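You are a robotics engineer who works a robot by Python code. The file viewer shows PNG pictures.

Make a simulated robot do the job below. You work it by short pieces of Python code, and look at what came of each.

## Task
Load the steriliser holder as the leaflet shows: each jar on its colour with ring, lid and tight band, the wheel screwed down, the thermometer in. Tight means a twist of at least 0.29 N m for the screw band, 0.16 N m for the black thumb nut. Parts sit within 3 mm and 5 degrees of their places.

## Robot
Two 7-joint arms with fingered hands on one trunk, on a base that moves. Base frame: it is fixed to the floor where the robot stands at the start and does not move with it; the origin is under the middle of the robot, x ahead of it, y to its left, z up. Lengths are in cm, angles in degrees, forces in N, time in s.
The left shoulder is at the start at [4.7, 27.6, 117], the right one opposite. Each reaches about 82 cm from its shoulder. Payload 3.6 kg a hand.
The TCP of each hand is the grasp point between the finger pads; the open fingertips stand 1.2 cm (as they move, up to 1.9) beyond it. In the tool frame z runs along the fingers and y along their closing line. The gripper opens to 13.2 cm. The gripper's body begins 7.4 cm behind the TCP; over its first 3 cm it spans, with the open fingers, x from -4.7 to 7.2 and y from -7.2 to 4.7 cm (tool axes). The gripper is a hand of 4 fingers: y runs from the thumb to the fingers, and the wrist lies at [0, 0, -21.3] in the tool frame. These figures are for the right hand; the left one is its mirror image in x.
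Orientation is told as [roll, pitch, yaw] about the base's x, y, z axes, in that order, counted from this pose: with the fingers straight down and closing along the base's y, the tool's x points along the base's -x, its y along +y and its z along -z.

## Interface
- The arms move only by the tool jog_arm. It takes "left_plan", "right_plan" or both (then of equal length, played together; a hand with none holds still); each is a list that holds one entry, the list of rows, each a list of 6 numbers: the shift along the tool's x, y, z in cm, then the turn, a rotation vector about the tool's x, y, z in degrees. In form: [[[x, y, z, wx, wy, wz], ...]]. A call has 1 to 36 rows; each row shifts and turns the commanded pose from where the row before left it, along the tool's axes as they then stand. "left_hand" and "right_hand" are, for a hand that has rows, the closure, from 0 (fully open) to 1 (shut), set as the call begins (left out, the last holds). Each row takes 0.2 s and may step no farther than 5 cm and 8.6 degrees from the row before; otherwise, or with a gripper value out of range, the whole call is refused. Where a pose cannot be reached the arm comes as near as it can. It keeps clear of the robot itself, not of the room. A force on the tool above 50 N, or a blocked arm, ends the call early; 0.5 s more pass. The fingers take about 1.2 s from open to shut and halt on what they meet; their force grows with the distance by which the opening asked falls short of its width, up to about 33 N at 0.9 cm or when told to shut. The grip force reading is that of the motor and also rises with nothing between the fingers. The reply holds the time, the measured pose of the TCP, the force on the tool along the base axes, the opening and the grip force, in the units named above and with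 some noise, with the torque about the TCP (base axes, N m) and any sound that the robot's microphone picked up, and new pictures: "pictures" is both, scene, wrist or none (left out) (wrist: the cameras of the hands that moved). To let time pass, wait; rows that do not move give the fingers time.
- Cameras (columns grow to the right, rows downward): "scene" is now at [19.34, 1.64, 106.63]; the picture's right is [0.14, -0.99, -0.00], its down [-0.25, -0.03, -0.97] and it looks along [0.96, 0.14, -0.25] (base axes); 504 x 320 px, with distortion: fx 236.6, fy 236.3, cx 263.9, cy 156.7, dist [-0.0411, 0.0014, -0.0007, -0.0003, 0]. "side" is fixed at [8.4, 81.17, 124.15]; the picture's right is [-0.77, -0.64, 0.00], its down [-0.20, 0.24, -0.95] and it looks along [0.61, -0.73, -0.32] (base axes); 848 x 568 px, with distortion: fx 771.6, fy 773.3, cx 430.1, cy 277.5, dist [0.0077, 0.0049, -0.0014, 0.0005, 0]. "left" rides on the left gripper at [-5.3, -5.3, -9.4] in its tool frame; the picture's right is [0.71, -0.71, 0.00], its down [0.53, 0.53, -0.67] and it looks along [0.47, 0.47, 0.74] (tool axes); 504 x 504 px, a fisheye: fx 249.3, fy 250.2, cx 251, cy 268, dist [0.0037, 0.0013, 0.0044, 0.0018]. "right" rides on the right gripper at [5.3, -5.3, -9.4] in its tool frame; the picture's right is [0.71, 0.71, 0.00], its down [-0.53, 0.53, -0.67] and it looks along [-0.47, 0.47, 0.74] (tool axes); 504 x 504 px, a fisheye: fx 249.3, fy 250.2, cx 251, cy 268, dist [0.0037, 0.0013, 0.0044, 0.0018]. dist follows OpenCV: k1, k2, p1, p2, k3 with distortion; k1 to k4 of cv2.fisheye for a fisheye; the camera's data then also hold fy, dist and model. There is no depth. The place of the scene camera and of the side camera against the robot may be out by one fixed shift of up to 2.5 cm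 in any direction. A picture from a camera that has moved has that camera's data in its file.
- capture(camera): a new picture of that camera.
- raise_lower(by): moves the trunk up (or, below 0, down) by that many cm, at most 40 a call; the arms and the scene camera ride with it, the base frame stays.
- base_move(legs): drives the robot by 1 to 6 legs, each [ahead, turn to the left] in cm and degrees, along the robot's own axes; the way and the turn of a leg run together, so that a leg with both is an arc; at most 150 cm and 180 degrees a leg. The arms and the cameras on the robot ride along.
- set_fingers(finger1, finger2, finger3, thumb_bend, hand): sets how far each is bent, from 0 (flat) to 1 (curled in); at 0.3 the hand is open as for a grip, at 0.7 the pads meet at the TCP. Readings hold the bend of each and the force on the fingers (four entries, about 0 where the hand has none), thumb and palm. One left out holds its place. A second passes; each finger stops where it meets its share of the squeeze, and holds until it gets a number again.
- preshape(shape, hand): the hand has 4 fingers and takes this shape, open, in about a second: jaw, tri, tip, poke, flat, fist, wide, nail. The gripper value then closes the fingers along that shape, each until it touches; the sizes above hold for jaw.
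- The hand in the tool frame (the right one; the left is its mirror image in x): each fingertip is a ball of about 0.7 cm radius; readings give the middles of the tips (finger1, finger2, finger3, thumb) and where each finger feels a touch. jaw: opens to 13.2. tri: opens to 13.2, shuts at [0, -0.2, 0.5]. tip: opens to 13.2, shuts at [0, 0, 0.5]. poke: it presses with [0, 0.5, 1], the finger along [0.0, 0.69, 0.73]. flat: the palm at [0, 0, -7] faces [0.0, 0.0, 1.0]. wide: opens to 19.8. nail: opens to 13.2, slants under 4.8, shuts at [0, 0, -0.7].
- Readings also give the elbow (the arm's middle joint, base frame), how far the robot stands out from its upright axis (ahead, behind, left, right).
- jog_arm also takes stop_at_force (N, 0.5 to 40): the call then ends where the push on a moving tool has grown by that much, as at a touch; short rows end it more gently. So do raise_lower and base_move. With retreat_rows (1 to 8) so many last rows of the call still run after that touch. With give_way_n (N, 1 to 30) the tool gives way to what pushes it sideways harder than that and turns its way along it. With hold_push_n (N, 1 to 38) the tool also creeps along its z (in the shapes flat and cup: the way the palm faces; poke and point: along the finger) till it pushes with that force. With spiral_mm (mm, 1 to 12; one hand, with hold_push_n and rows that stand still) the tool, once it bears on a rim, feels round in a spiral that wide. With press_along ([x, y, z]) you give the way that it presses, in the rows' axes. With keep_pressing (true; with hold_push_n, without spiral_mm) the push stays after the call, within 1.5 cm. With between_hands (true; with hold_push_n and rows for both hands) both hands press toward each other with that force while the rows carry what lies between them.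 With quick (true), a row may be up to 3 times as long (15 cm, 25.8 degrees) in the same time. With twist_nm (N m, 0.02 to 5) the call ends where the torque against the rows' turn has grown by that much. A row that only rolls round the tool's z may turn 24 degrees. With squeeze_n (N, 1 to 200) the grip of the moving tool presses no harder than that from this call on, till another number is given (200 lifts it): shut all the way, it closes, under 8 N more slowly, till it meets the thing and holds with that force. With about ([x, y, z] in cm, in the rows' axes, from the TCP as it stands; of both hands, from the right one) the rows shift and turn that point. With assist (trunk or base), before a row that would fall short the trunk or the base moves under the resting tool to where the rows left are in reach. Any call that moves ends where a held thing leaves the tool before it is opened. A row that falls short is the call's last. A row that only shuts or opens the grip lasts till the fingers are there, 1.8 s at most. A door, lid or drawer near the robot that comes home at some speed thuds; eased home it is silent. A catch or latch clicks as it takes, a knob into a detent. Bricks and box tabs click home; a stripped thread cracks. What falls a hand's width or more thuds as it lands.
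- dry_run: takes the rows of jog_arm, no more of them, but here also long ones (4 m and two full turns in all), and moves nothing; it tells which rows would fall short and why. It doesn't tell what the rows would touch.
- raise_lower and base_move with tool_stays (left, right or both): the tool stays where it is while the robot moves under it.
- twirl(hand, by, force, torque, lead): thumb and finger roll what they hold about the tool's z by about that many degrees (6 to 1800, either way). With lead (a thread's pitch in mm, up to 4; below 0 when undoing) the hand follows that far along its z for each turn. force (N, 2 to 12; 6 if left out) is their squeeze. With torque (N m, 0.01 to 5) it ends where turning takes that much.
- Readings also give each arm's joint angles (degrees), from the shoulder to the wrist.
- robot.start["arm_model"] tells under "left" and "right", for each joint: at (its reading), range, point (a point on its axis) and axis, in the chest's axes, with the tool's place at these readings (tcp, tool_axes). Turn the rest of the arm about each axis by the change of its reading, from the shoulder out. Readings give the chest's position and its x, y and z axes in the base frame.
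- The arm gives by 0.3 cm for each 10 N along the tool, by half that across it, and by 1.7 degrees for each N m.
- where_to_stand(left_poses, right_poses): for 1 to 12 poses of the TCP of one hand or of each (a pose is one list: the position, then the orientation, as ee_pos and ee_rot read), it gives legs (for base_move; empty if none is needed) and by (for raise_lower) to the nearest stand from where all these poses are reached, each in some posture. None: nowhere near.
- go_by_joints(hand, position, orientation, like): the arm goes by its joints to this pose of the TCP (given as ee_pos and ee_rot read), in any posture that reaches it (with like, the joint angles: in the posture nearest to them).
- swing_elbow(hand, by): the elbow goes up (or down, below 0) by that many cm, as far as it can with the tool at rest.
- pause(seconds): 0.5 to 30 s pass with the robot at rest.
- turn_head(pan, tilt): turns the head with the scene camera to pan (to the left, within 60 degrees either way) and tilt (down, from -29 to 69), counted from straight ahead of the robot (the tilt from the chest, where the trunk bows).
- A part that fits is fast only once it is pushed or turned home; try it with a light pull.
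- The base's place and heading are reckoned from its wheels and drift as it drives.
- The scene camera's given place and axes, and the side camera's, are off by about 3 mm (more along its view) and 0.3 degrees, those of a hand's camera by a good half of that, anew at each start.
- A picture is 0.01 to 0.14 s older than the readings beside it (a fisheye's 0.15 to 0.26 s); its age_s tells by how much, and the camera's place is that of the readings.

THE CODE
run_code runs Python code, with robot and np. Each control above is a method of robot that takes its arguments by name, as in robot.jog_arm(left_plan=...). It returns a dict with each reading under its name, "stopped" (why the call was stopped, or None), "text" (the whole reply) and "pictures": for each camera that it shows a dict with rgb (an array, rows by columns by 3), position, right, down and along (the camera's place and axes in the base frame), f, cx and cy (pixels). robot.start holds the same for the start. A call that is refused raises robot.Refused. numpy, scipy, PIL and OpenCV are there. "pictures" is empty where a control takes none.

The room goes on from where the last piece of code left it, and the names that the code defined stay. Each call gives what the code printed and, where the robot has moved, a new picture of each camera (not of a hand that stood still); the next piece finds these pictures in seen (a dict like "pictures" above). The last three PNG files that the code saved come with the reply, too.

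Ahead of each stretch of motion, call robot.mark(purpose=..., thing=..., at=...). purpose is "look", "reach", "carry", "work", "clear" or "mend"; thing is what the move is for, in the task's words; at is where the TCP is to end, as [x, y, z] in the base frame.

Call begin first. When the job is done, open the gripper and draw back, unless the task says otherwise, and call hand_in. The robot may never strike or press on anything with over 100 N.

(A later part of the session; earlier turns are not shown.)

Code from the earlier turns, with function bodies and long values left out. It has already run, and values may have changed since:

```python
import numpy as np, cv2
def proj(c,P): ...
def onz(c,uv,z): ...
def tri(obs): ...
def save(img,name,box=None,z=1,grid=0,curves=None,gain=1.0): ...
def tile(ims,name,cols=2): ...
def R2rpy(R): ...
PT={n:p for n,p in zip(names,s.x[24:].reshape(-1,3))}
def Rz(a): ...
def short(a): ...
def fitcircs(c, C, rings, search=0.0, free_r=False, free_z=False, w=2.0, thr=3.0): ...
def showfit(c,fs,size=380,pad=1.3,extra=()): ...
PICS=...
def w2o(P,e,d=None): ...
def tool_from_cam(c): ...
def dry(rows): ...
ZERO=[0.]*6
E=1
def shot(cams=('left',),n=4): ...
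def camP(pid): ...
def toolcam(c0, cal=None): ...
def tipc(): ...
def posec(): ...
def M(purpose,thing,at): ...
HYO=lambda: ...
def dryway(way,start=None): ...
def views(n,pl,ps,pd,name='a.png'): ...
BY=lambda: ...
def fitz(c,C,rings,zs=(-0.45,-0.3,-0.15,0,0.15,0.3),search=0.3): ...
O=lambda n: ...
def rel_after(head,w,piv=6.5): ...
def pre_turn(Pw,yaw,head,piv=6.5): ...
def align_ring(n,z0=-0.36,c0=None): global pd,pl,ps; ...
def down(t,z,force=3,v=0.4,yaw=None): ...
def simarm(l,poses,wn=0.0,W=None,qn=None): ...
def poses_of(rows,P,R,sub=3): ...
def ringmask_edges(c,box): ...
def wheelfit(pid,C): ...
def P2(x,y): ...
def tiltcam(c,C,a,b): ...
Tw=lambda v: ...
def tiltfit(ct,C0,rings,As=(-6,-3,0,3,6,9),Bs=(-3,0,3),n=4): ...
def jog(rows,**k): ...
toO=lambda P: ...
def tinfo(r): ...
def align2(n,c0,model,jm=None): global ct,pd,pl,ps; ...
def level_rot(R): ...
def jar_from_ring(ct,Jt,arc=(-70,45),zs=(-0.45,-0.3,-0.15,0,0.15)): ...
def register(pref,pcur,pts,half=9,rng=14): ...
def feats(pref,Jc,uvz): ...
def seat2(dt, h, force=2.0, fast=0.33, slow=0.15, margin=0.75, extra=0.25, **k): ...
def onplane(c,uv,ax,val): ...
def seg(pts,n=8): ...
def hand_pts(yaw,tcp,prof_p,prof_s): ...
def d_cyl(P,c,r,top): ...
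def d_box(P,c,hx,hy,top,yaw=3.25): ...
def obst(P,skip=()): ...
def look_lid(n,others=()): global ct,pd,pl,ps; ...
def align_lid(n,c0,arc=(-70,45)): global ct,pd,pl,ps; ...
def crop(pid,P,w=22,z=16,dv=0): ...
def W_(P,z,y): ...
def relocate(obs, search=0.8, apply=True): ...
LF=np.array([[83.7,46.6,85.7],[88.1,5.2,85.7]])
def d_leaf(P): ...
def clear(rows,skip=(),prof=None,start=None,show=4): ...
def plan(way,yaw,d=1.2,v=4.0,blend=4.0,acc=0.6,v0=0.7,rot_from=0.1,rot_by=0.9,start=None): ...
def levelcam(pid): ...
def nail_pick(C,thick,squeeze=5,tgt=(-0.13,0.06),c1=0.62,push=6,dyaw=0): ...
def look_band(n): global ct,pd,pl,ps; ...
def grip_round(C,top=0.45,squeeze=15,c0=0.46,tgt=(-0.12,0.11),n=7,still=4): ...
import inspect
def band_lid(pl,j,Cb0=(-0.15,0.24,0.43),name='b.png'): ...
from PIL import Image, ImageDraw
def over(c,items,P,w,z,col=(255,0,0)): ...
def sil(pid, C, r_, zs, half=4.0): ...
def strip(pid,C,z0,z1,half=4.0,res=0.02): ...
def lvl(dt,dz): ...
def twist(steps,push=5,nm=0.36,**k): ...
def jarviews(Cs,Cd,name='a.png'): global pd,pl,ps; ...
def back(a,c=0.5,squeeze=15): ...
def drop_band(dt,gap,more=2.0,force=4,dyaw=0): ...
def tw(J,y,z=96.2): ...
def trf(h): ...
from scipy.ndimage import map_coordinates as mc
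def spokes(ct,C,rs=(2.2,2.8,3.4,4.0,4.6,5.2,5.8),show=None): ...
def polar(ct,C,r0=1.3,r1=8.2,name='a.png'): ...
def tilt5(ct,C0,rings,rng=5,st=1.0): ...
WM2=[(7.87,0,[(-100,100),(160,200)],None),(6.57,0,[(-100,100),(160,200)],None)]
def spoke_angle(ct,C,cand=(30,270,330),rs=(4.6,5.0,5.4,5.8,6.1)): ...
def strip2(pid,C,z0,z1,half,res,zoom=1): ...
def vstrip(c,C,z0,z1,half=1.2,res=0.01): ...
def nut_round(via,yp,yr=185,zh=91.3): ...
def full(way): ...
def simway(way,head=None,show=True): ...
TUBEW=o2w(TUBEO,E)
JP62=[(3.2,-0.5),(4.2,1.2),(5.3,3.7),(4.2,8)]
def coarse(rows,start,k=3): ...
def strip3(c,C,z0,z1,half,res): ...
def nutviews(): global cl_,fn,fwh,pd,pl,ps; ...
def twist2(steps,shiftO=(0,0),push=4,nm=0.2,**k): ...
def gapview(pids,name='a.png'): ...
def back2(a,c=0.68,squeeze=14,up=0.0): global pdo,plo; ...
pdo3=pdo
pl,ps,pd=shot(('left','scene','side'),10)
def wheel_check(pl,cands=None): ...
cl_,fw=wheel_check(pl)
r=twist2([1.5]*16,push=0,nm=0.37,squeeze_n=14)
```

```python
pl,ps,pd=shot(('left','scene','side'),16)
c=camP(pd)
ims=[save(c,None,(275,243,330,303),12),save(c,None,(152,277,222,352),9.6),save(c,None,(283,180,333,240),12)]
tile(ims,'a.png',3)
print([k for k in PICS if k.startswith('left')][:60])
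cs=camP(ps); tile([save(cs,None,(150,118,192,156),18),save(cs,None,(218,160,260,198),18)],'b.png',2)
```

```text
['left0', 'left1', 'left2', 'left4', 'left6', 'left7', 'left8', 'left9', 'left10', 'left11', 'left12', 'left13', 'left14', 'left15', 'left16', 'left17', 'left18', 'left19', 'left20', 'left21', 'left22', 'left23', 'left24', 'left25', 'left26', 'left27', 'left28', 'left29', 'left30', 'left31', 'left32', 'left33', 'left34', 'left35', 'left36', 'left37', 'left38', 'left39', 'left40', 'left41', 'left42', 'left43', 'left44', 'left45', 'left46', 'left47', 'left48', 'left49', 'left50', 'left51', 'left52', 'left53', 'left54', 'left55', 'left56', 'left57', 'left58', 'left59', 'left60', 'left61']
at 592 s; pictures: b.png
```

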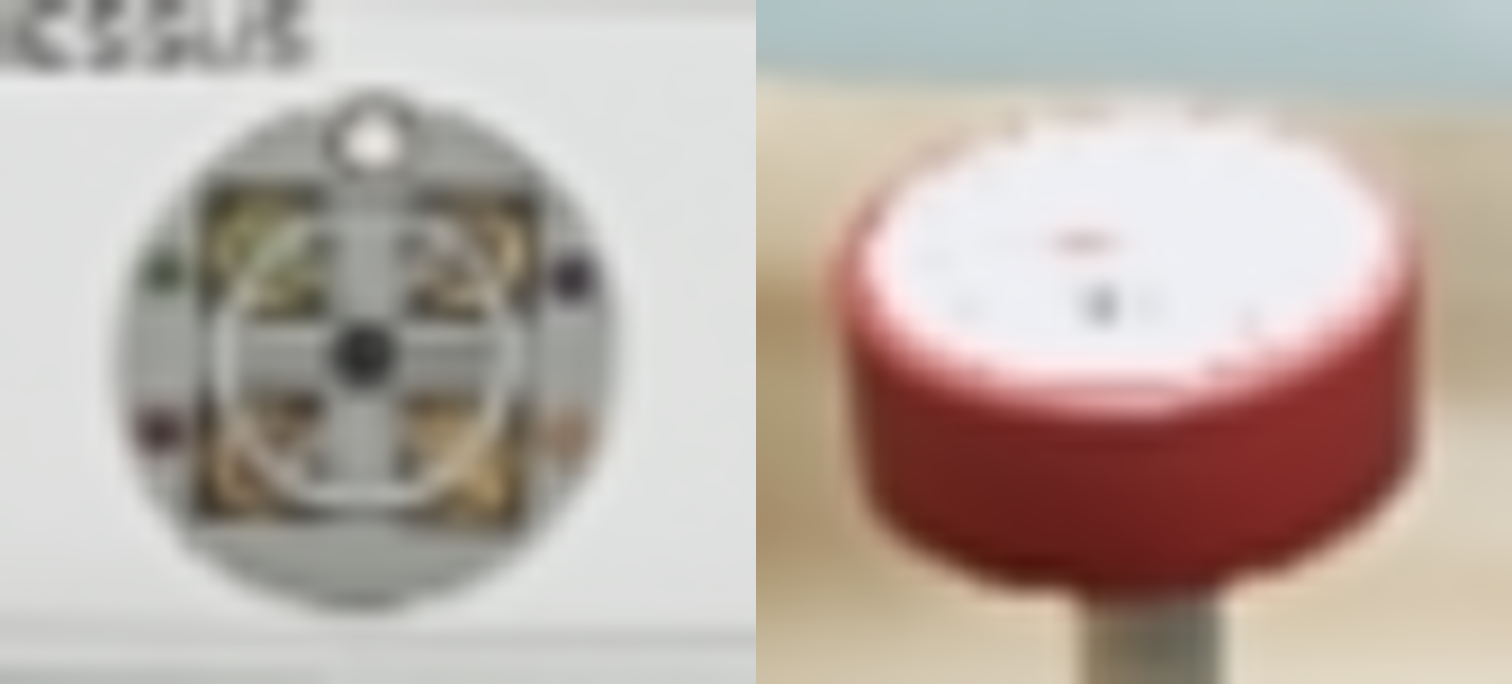

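```python
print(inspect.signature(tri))
uvs=np.array([150+370/18-0.5,118+138/18-0.5])
c=camP(pd); save(c,'a.png',(275,243,330,303),14,grid=5)
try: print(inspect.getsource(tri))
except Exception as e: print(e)
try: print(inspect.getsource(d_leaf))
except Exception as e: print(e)
```

```text
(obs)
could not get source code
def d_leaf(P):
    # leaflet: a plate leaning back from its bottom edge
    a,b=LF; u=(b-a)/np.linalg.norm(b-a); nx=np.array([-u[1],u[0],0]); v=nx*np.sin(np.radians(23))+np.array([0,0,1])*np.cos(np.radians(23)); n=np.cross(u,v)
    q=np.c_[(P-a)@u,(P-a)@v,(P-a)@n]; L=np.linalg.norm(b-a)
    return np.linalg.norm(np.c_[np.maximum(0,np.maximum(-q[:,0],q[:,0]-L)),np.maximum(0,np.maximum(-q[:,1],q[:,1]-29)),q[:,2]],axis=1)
at 592 s; pictures: a.png
```

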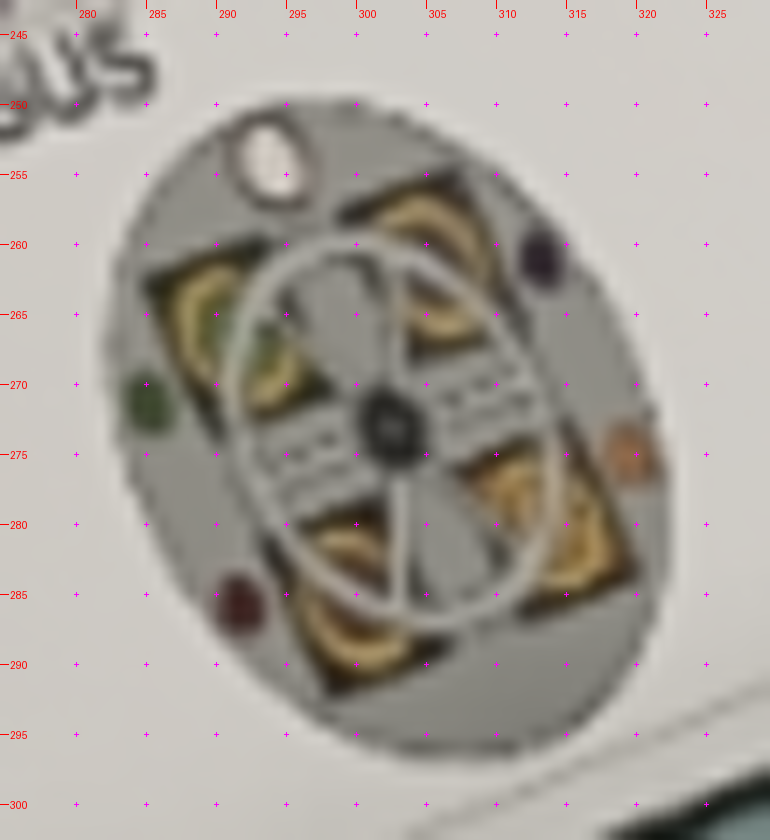

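```python
a,b=LF; u=(b-a)/np.linalg.norm(b-a); nx=np.array([-u[1],u[0],0]); v=nx*np.sin(np.radians(23))+np.array([0,0,1])*np.cos(np.radians(23)); nL=np.cross(u,v)
def on_leaf(c,uv):
    P=onz(c,uv,50.0); d=P-c['position']; t=((a-c['position'])@nL)/(d@nL); return c['position']+t*d
D1=on_leaf(camP(pd),np.array([293.9,254.0])); D2=on_leaf(camP(ps),uvs); print(D1,D2)
D=(D1+D2)/2; res_=[]
for k in PICS:
    if not k.startswith('left'): continue
    try: c=camP(k)
    except Exception: continue
    d=D-c['position']; L=np.linalg.norm(d); ang=np.degrees(np.arccos(d@c['along']/L)); uv=proj(c,D)
    if ang<64 and 3<uv[0]<501 and 3<uv[1]<501: res_.append((L/abs(d@nL/L)**0.5,k,round(L,1),round(ang),np.round(uv)))
res_.sort(key=lambda x:x[0]); 
for x in res_[:10]: print(x[1:])
def leafview(k,D,half=2.0,res=0.01):
    c=camP(k); s=np.arange(-half,half,res); P=D+s[None,:,None]*u+s[::-1][:,None,None]*v; U=proj(c,P.reshape(-1,3)).reshape(len(s),len(s),2)
    im=np.stack([mc(c['rgb'][...,j].astype(float),[U[...,1],U[...,0]],order=3) for j in range(3)],2); return Image.fromarray(np.clip(im,0,255).astype(np.uint8))
tile([leafview(x[1],D) for x in res_[:8]],'a.png',4)
```

```text
[90.13 16.12 93.18] [90.14 15.93 93.16]
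('left19', np.float64(16.7), 59, array([182.,  14.]))
('left15', np.float64(26.6), 56, array([ 18., 193.]))
('left63', np.float64(30.0), 45, array([ 58., 224.]))
('left23', np.float64(31.6), 50, array([ 42., 205.]))
('left110', np.float64(43.9), 46, array([399., 404.]))
('left111', np.float64(43.3), 50, array([405., 423.]))
('left1', np.float64(60.1), 30, array([122., 248.]))
('left115', np.float64(57.2), 40, array([352., 412.]))
('left106', np.float64(48.3), 56, array([ 17., 342.]))
('left152', np.float64(58.2), 41, array([113., 386.]))
at 592 s; pictures: a.png
```

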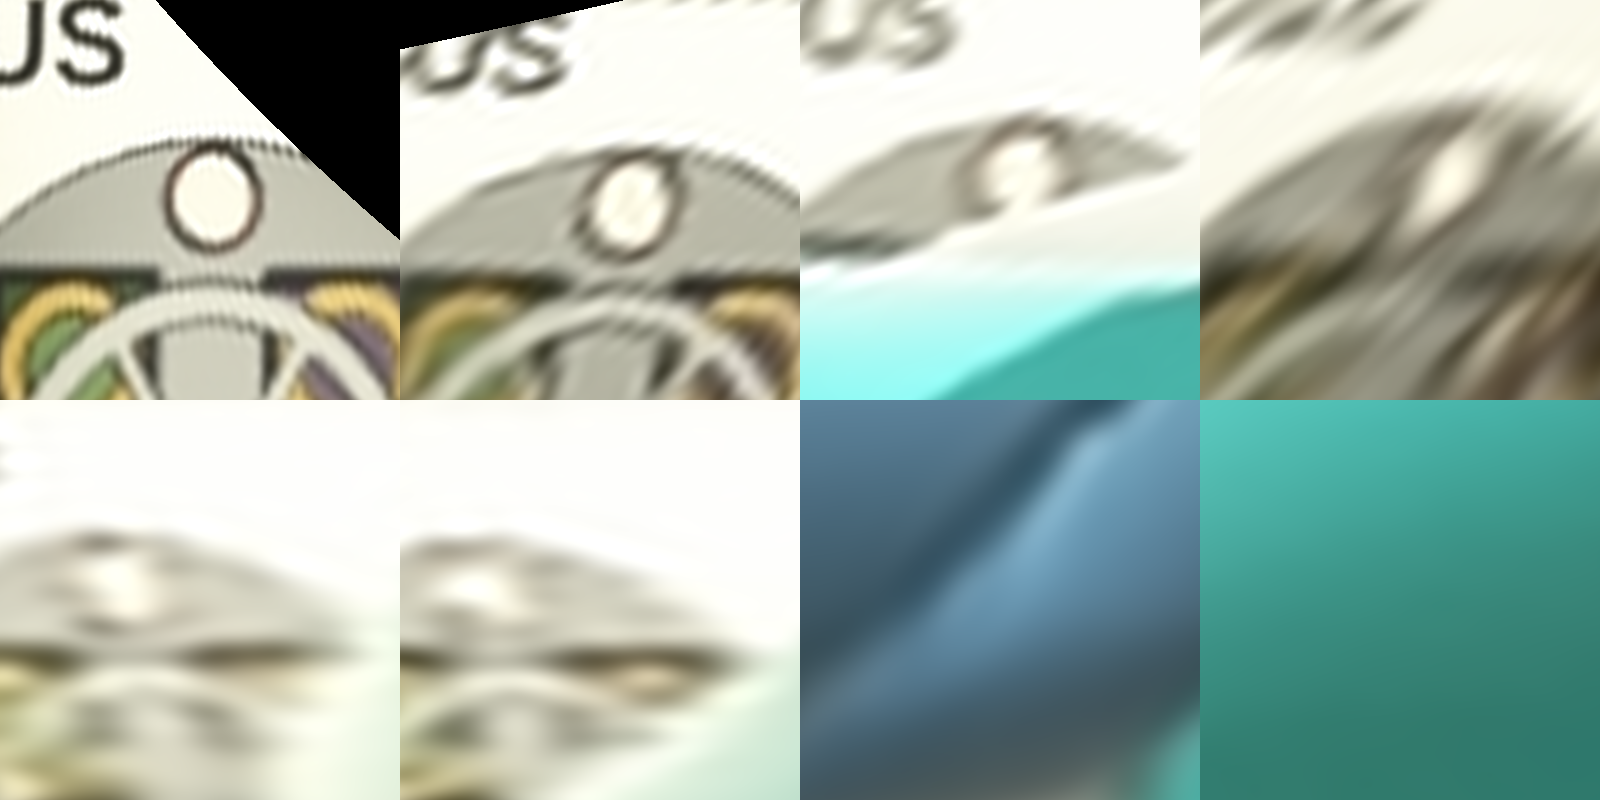

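```python
ims=[]
for k in ('left19','left15',pd):
    im=np.array(leafview(k,D+u*0.12,0.8,0.003)).astype(float); hi=np.percentile(im.reshape(-1,3),97,axis=0)
    ims.append(Image.fromarray(np.clip(255-(hi-im)*7,0,255).astype(np.uint8)))
tile(ims,'a.png',3)
Th=O('therm')+[0.1,0.05,0]; Tu=w2o(TUBEW,E); print(Th,Tu)
p,R=posec()
for yp in (20,49,70):
    yt=yp+18.5
    print(yp,short(dryway([[p[0],p[1],102.8,-21],[70,-17,102.5,(yp-21)/2],[Th[0],Th[1],102,yp],[Th[0],Th[1],98.4,yp],[Th[0],Th[1],102.8,yp],[72,-9,103.3,yp],[86,-14,103.5,yt],[Tu[0]+0.5,Tu[1]+4,103.5,yt],[Tu[0],Tu[1],103.5,yt],[Tu[0],Tu[1],98.2,yt],[Tu[0],Tu[1],104,yt],[75,-10,110,yt]])))
c=camP(pd); im=strip3(c,PT['therm'],85.5,100,3,0.015); d=ImageDraw.Draw(im)
for z in np.arange(86,100,0.5): Y=(100-z)/0.015; d.line([(0,Y),(25 if abs(z-round(z))<0.01 else 10,Y)],fill=(255,0,0)); 
for z in range(86,100): d.text((28,(100-z)/0.015-5),str(z),fill=(255,0,0))
im2=strip3(c,PT['tube'],85.5,100,3,0.015); tile([im,im2],'b.png',2)
```

```text
[61.63 -7.22 98.87] [ 89.45 -26.55  90.63]
20 ok
49 ok
70 ok
tan of view 0.24157977248906218
tan of view 0.24575778815510868
at 592 s; pictures: scene, side, a.png, b.png
```

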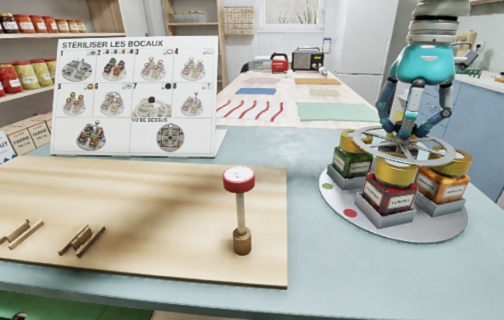

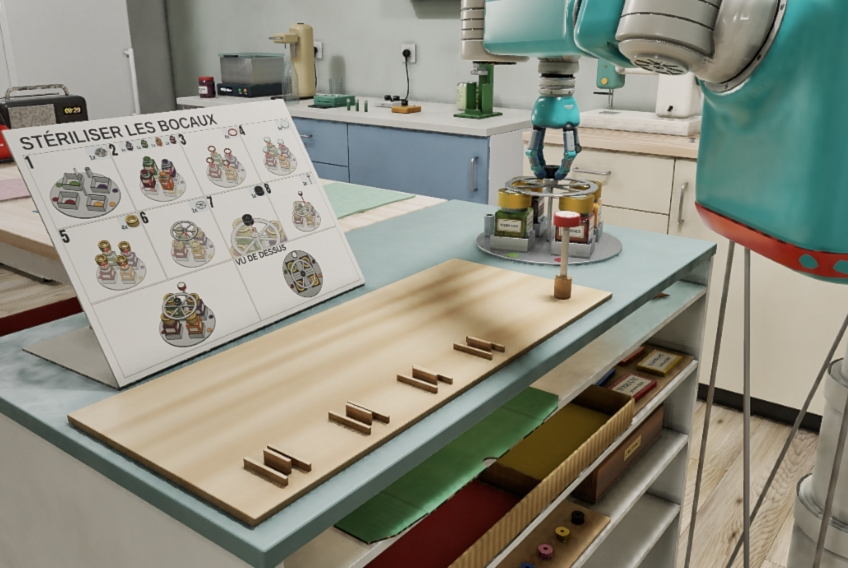

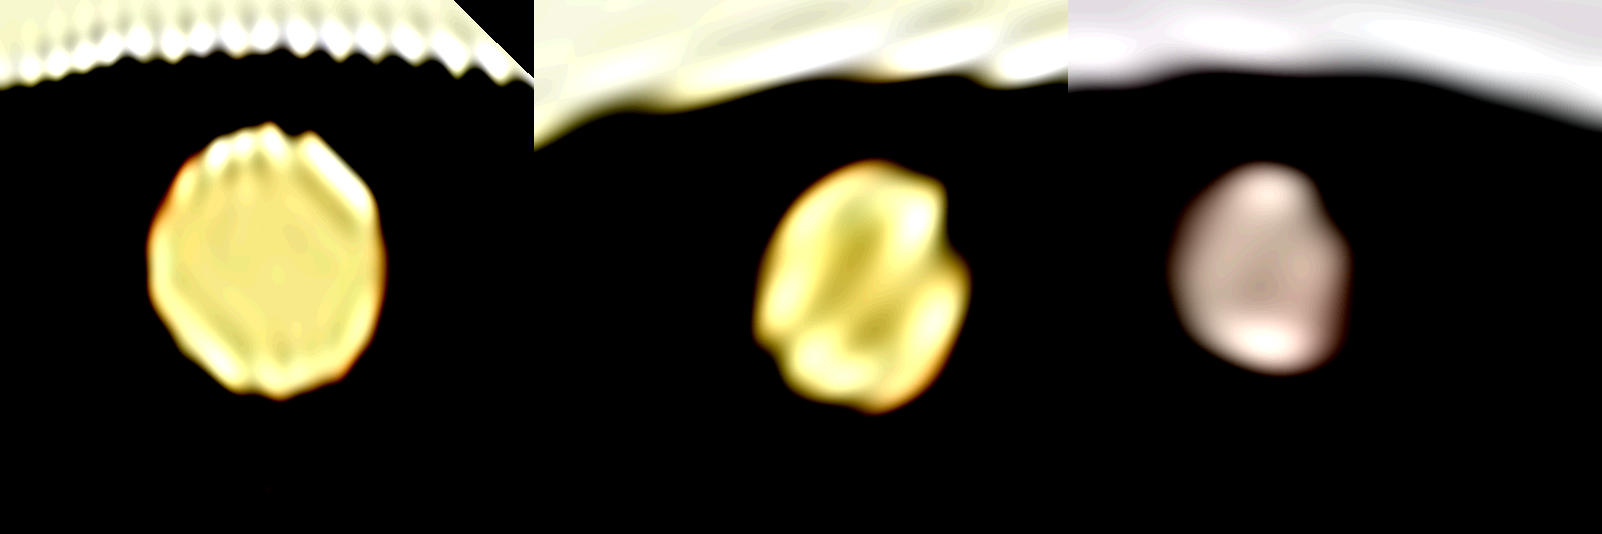

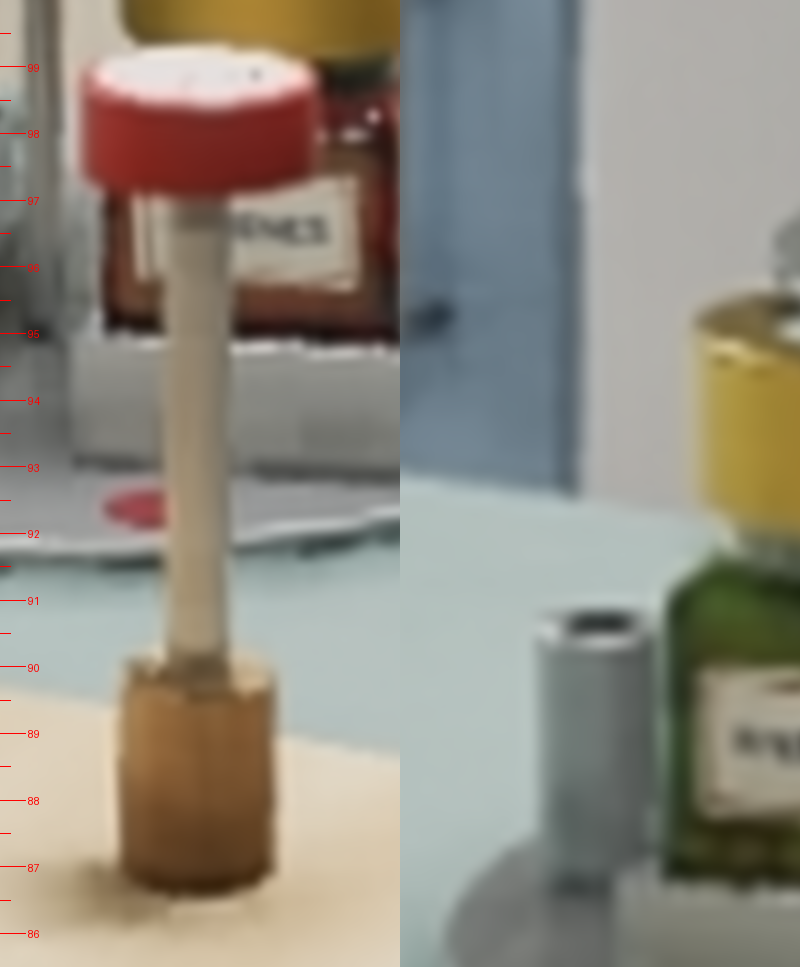

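```python
robot.mark(purpose='clear',thing='thumb nut',at=[79.4,-31.0,102.8])
r=jog([ZERO],show=False,left_hand=0.59,squeeze_n=200); print('opened',r['clock'],r['left_opening'],r['left_finger forces'],r['left_contact_force'],r['left_wrist_torque'])
assert max(r['left_finger forces'])<0.8
p,R=posec(); yp=49; T=Th-Rz(yp)@np.array([-0.12,0.11,0])
rows=plan([[p[0],p[1],103.1],[T[0],T[1],102.8],[T[0],T[1],101.4]],yp,d=0.3,blend=2.0,rot_from=0.12,v=3.6)
a_=short(dry(rows)); cl=clear(rows,prof=(JP62,JP62),show=5); print(len(rows),a_,cl)
P_=np.array([q for q,_ in poses_of(rows,p,R,3)]); dd=np.hypot(*(P_[:,:2]-p[:2]).T); print('height when 0.5/1/2 cm off the axis',[round(P_[np.argmax(dd>t),2],2) for t in (0.5,1,2)])
assert a_=='ok' and P_[np.argmax(dd>0.6),2]>101.6
M('reach','thermometer',[T[0],T[1],98.6])
r=jog(rows)
pl,ps,pd=shot(('left','scene','side'),8)
ct=toolcam(PICS[pl][0]); p,R=tool_from_cam(PICS[pl][0]); print(p,R2rpy(R))
TM=[(1.8,-0.05,(80,280),None),(1.62,0,None,(0,-1,-1)),(1.8,-1.38,(-70,70),None)]
f=fitcircs(ct,np.array([-0.12,0.11,98.87-p[2]]),TM,search=0.6); g=fitz(ct,f['C'],TM); print(f['C'],f['inl'],g['C'],g['inl'])
showfit(ct,[g],900,2.0).save('b.png')
```

```text
opened 593.1 5.35 [0.0, 0.1, 0.1, 0.0, 0.0, 0.1] [-0.2, -0.4, -0.6] [0.0, 0.02, -0.03]
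18 ok [('therm', (1.44, 17)), ('Jp', (1.78, 0)), ('rod', (1.82, 0)), ('Jo', (1.84, 0)), ('Jg', (1.85, 0))]
height when 0.5/1/2 cm off the axis [np.float64(102.58), np.float64(103.03), np.float64(103.04)]
clock 596.8; stopped None; ee_pos [61.6, -7.19, 101.46]; ee_rot [0.3, 0.0, 48.6]; contact_force [0.6, 0.3, 0.2]; wrist_torque [0.0, -0.01, -0.01]; opening 5.37; finger_force 0.1; finger forces [0.0, 0.0, 0.1, 0.0, 0.1, 0.0]; fingertips [[-3.32, 0.0, 0.64], [-0.07, 3.33, 0.6], [3.38, -0.04, 0.54], [-0.03, -3.43, 0.54]]; joint angles [68.5, 82.2, -70.1, 143.0, -91.5, 80.5, 74.1]; 
  * left joints allow a turn about the tool's z of [240.0, -90.0]
[ 61.62  -7.02 101.48] [ 0.2  -0.05 48.67]
[ 0.02 -0.02 -2.61] 0.5128205128205128 [-0.21  0.16 -3.02] 0.8418803418803419
at 597 s; pictures: scene, left, side, b.png
```

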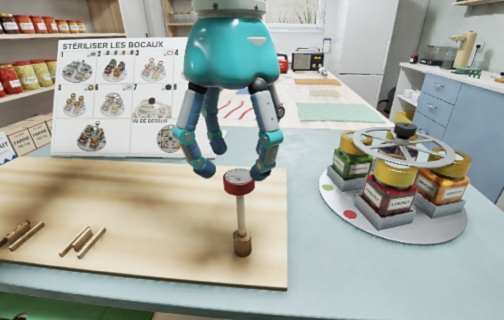

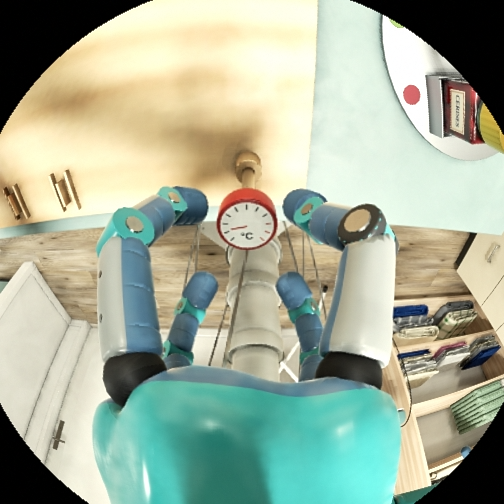

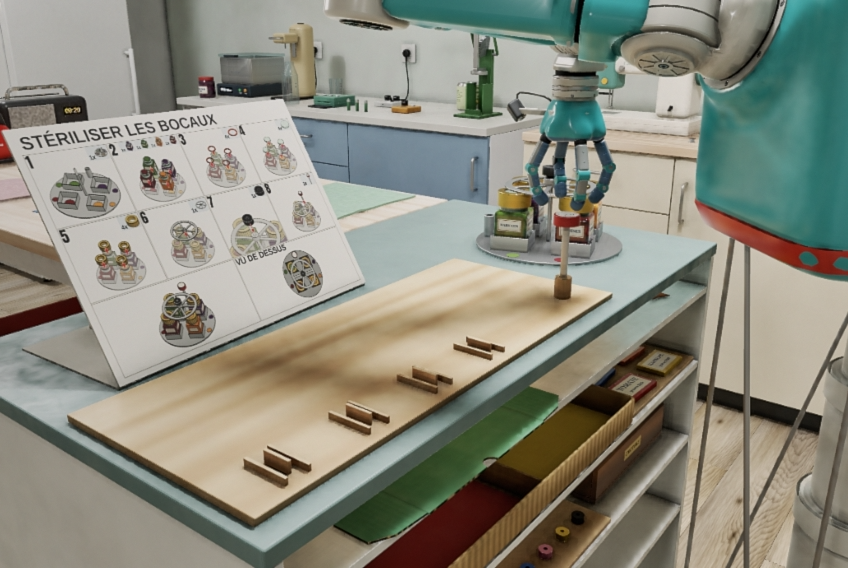

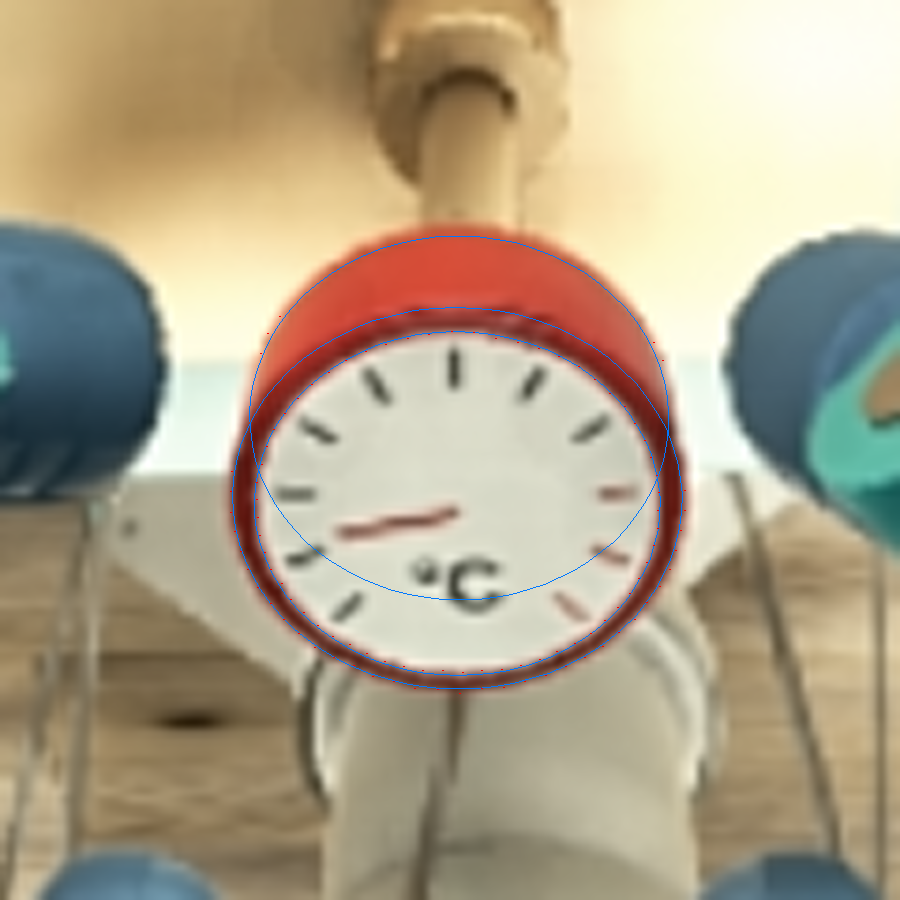

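```python
def ruler(im,z1,res,z0):
    d=ImageDraw.Draw(im)
    for z in np.arange(np.ceil(z0),z1,0.5): Y=(z1-z)/res; d.line([(0,Y),(25 if abs(z-round(z))<0.01 else 10,Y)],fill=(255,0,0))
    for z in range(int(np.ceil(z0)),int(z1)): d.text((28,(z1-z)/res-5),str(z),fill=(255,0,0))
    return im
tile([ruler(strip3(camP(q),PT['therm'],96,104,4.5,0.01),104,0.01,96) for q in (ps,pd)],'a.png',2)
print(short(dryway([[p[0],p[1],98.5,48.7],[p[0],p[1],102.6,48.7],[72,-9,103.3,49]])))
```

```text
tan of view 0.6157714852621712
tan of view 0.2415797724890618
ok
at 597 s; pictures: scene, side, a.png
```

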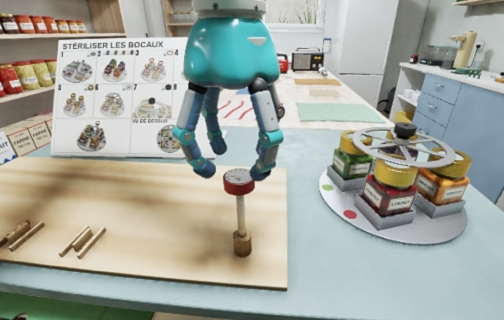

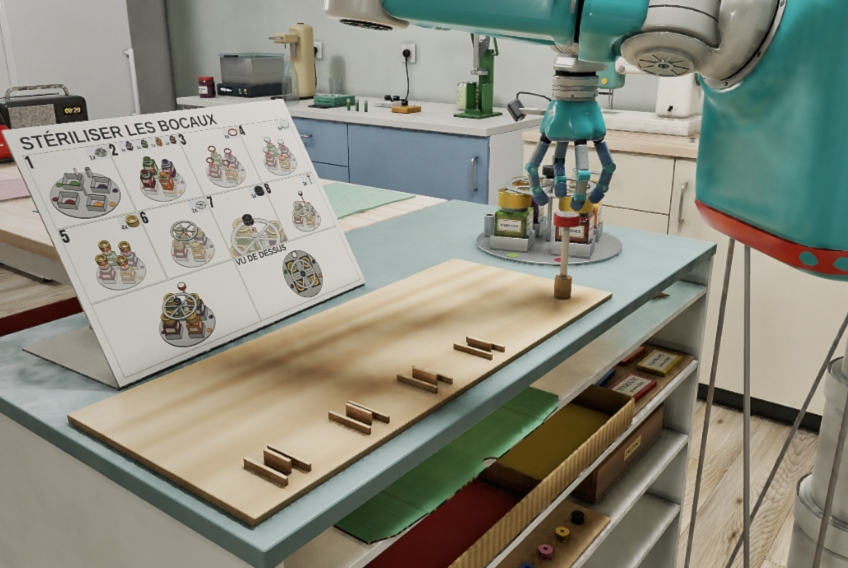

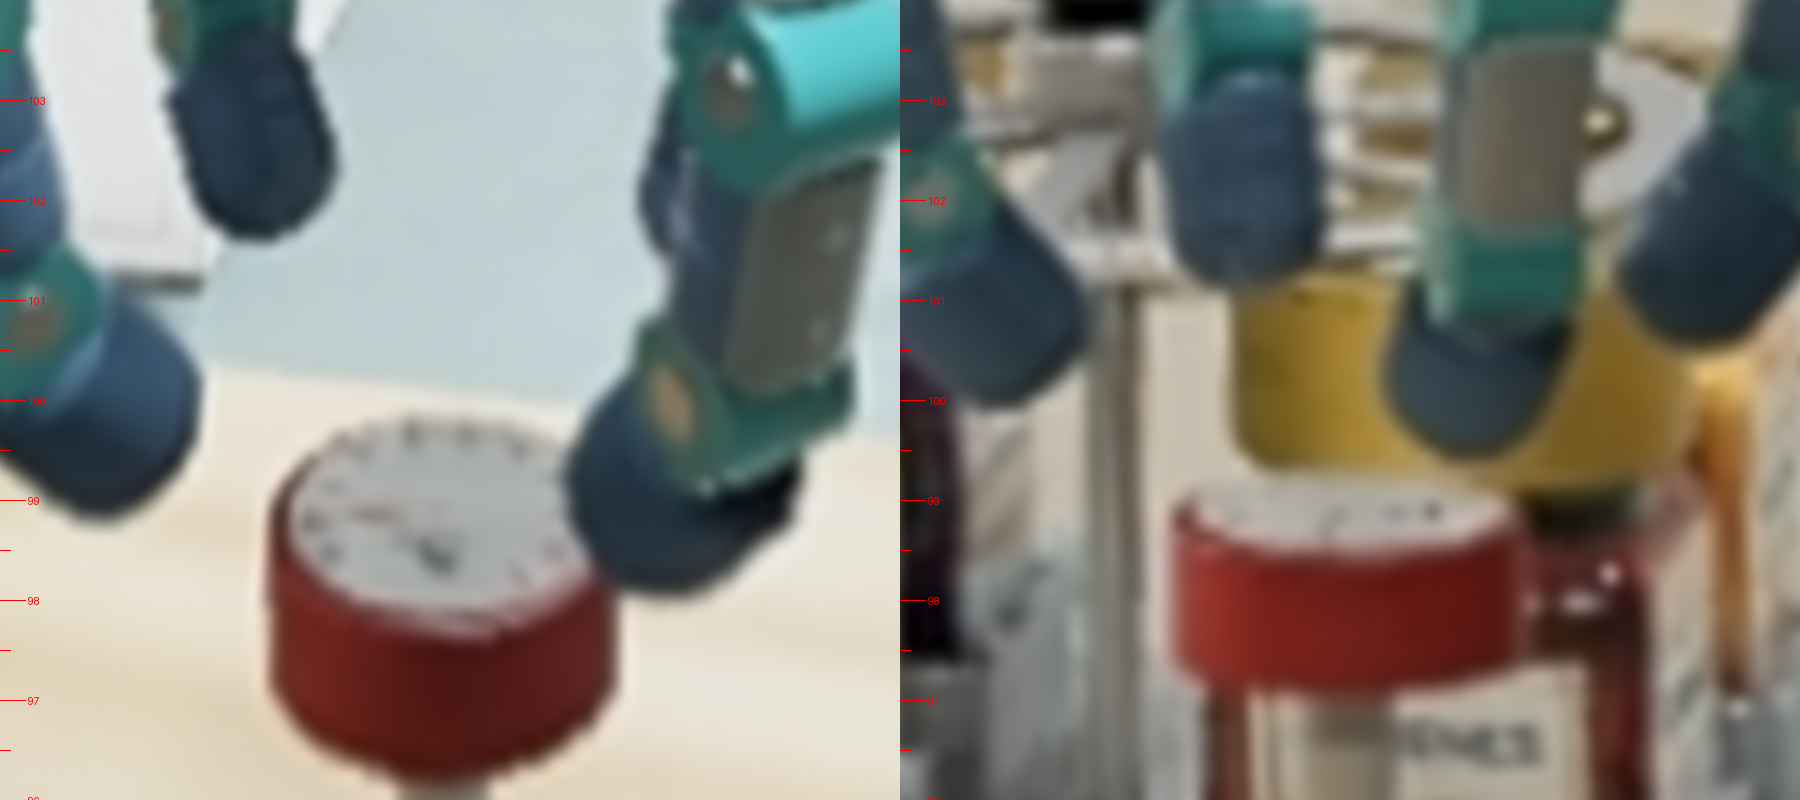

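```python
r=grip_round(np.array([-0.10,0.08,-2.68]),top=0.25,squeeze=12,c0=None,n=6,still=5)
pl,ps,pd=shot(('left','scene','side'),8); ct=toolcam(PICS[pl][0])
TH=[(1.77,-0.05,[(155,205),(75,105),(255,285)],None),(1.6,0,None,(0,-1,-1))]
f0=fitz(ct,np.array([-0.1,0.1,0.25]),TH,zs=(-0.15,0,0.15),search=0.25); print(f0['C'],f0['inl'],tipc())
tile([ruler(strip3(camP(q),PT['therm'],86,102,4.5,0.016),102,0.016,86) for q in (ps,pd)]+[showfit(ct,[f0],560,2.2)],'a.png',3)
```

```text
[61.66 -7.2  98.57] 5.37 [0.0, 0.0, 0.0, 0.0, 0.0, 0.1] [-0.1, -0.4, -0.1]
clock 600.4; stopped None; ee_pos [61.79, -7.12, 98.58]; ee_rot [0.2, 0.0, 48.6]; contact_force [-1.0, 0.5, -0.6]; wrist_torque [-0.05, -0.04, -0.02]; opening 2.97; finger_force 12.7; finger forces [11.6, 9.9, 11.0, 0.0, 10.7, 0.1]; fingertips [[-2.0, -0.05, 0.5], [0.01, 2.28, 0.51], [2.37, 0.02, 0.51], [0.0, -1.9, 0.49]]; joint angles [64.4, 80.2, -72.4, 142.0, -97.7, 78.7, 74.6]; 
  * left_mean force [-0.04, 0.11, 0.01]
  * left_touch [[-1.63, 0.04, 0.51], [-0.03, 1.9, 0.43], [1.9, 0.02, 0.53], [0.1, -1.61, 0.46]]
  * right_mean force [0.14, 0.14, -0.07]
  * left joints allow a turn about the tool's z of [240.0, -90.0]
contacts (inward, below): [(0.37, 0.01), (0.38, -0.08), (0.47, 0.02), (0.29, -0.03)]
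[-0.38  0.36  0.16] 0.8980891719745223 [-0.19  0.19]
tan of view 0.6160323585266593
tan of view 0.2415797724890618
at 600 s; pictures: scene, left, side, a.png
```

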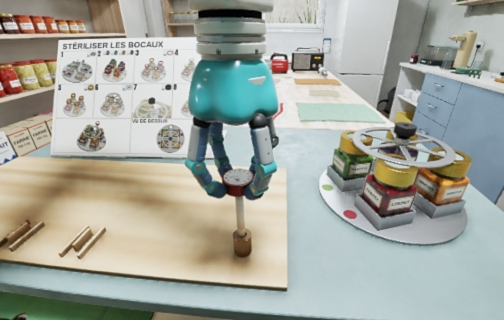

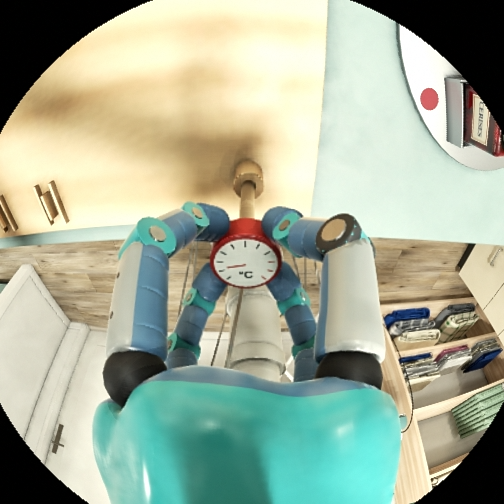

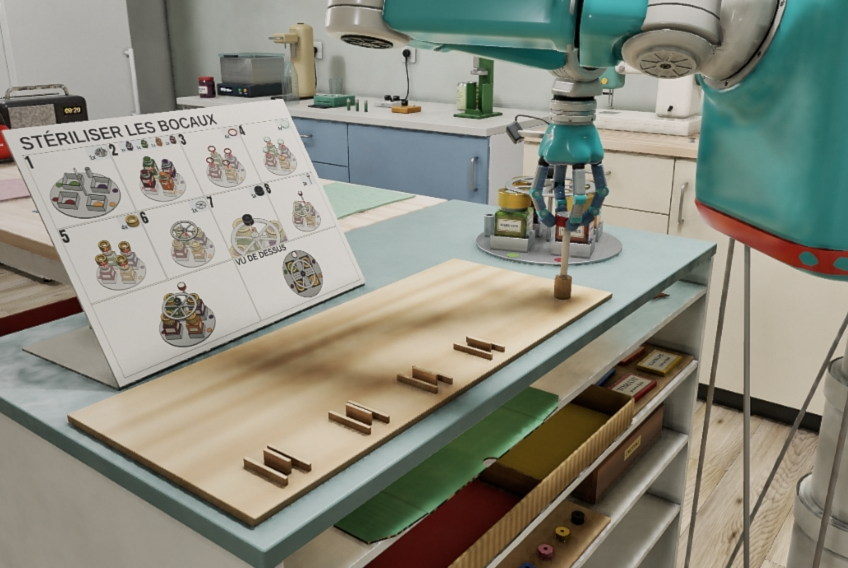

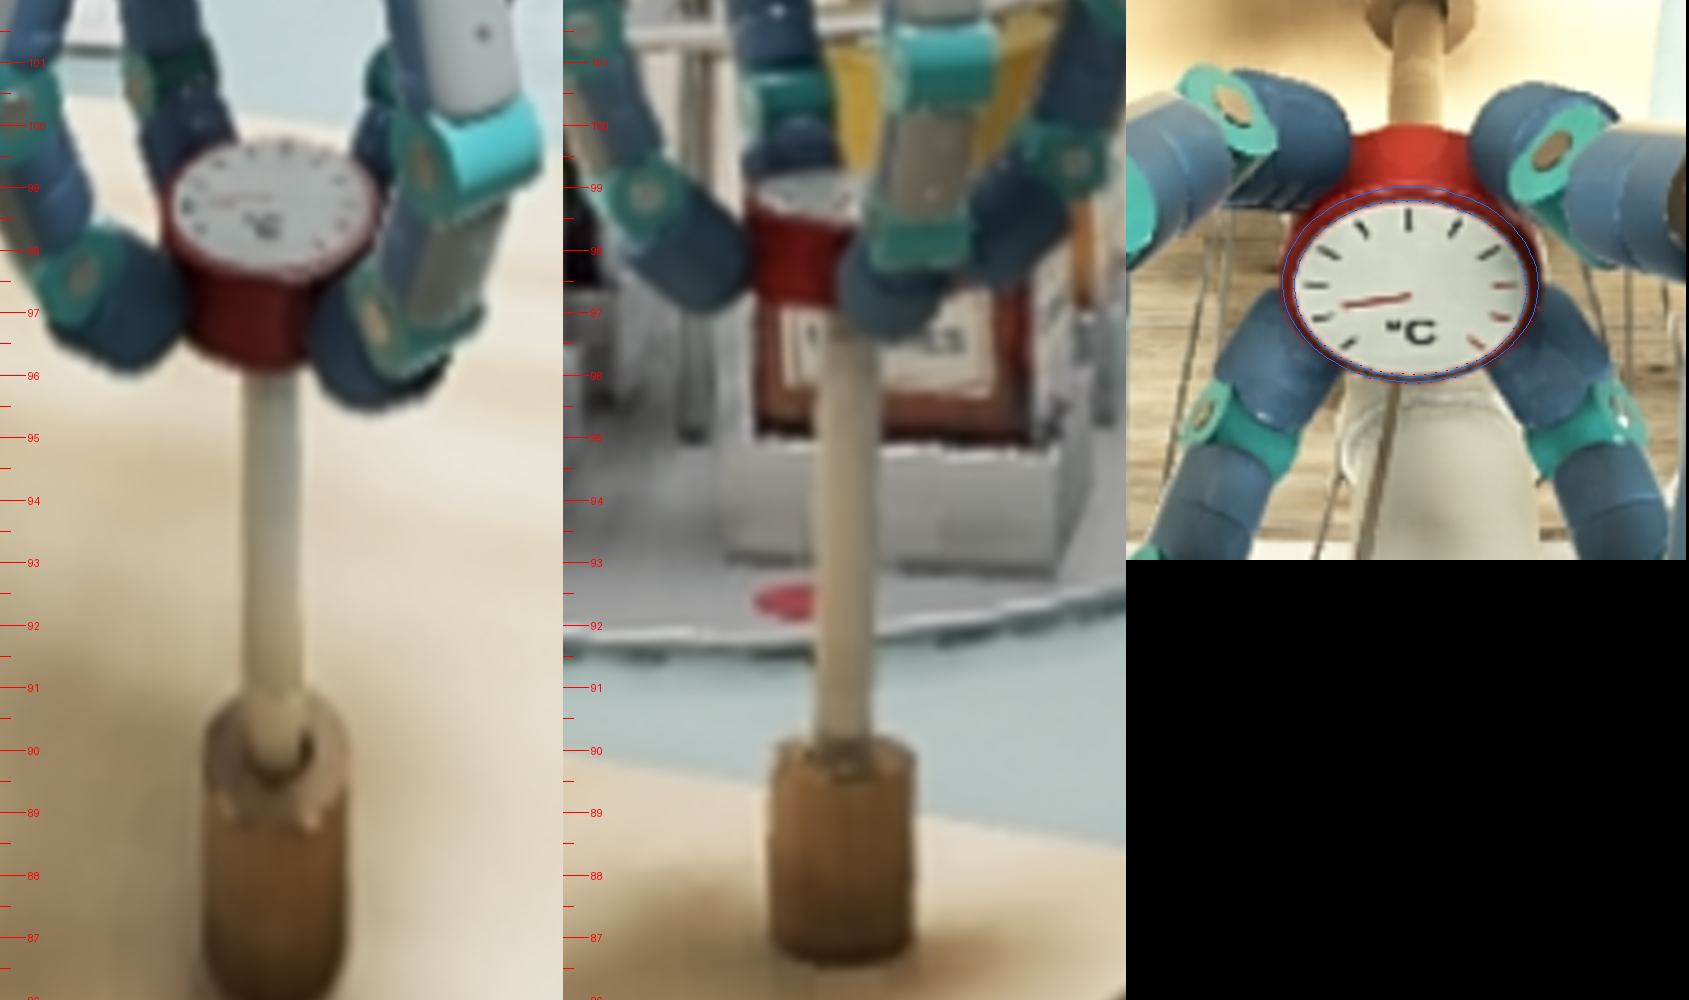

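```python
rows=[lvl([0,0],-d) for d in (0.2,0.4,0.5,0.5,0.5,0.5,0.5,0.45,0.3)]
print(short(dry(rows)))
M('carry','thermometer',[Tu[0],Tu[1],98.4])
r=jog(rows,stop_at_force=6); tinfo(r); print(posec()[0])
pl,ps,pd=shot(('left','scene','side'),8); ct=toolcam(PICS[pl][0])
f0=fitz(ct,np.array([-0.3,0.3,0.25]),TH,zs=(-0.15,0,0.15),search=0.25); print(f0['C'],f0['inl'],tipc())
s,zz,im,n=vstrip(levelcam(pl)[0],f0['C'],-17,1,half=2.5)
tile([ruler(strip3(camP(q),PT['therm'],88,104,4.5,0.016),104,0.016,88) for q in (ps,pd)]+[Image.fromarray(np.clip(im,0,255).astype(np.uint8))],'a.png',3)
```

```text
ok
clock 602.6; stopped None; ee_pos [61.83, -7.24, 102.48]; ee_rot [0.2, 0.0, 48.6]; contact_force [-0.6, 0.3, -0.8]; wrist_torque [-0.01, -0.02, -0.03]; opening 2.97; finger_force 11.7; finger forces [11.6, 10.1, 11.1, 0.1, 10.6, 0.1]; fingertips [[-2.0, -0.05, 0.5], [0.01, 2.28, 0.51], [2.37, 0.02, 0.51], [0.0, -1.9, 0.49]]; joint angles [68.8, 82.9, -68.3, 142.7, -89.5, 81.4, 73.2]; 
  * left_touch [[-1.58, -0.04, 0.42], [0.07, 1.9, 0.51], [1.91, -0.04, 0.53], [-0.04, -1.69, 0.52]]
  * left joints allow a turn about the tool's z of [240.0, -90.0]
contacts (inward, below): [(0.42, -0.08), (0.38, 0.0), (0.46, 0.02), (0.21, 0.03)]
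[ 61.86  -6.99 102.44]
[-0.37  0.35  0.17] 0.8789808917197452 [-0.19  0.19]
tan of view 0.6158444639700901
tan of view 0.2415797724890618
at 603 s; pictures: scene, left, side, a.png
```

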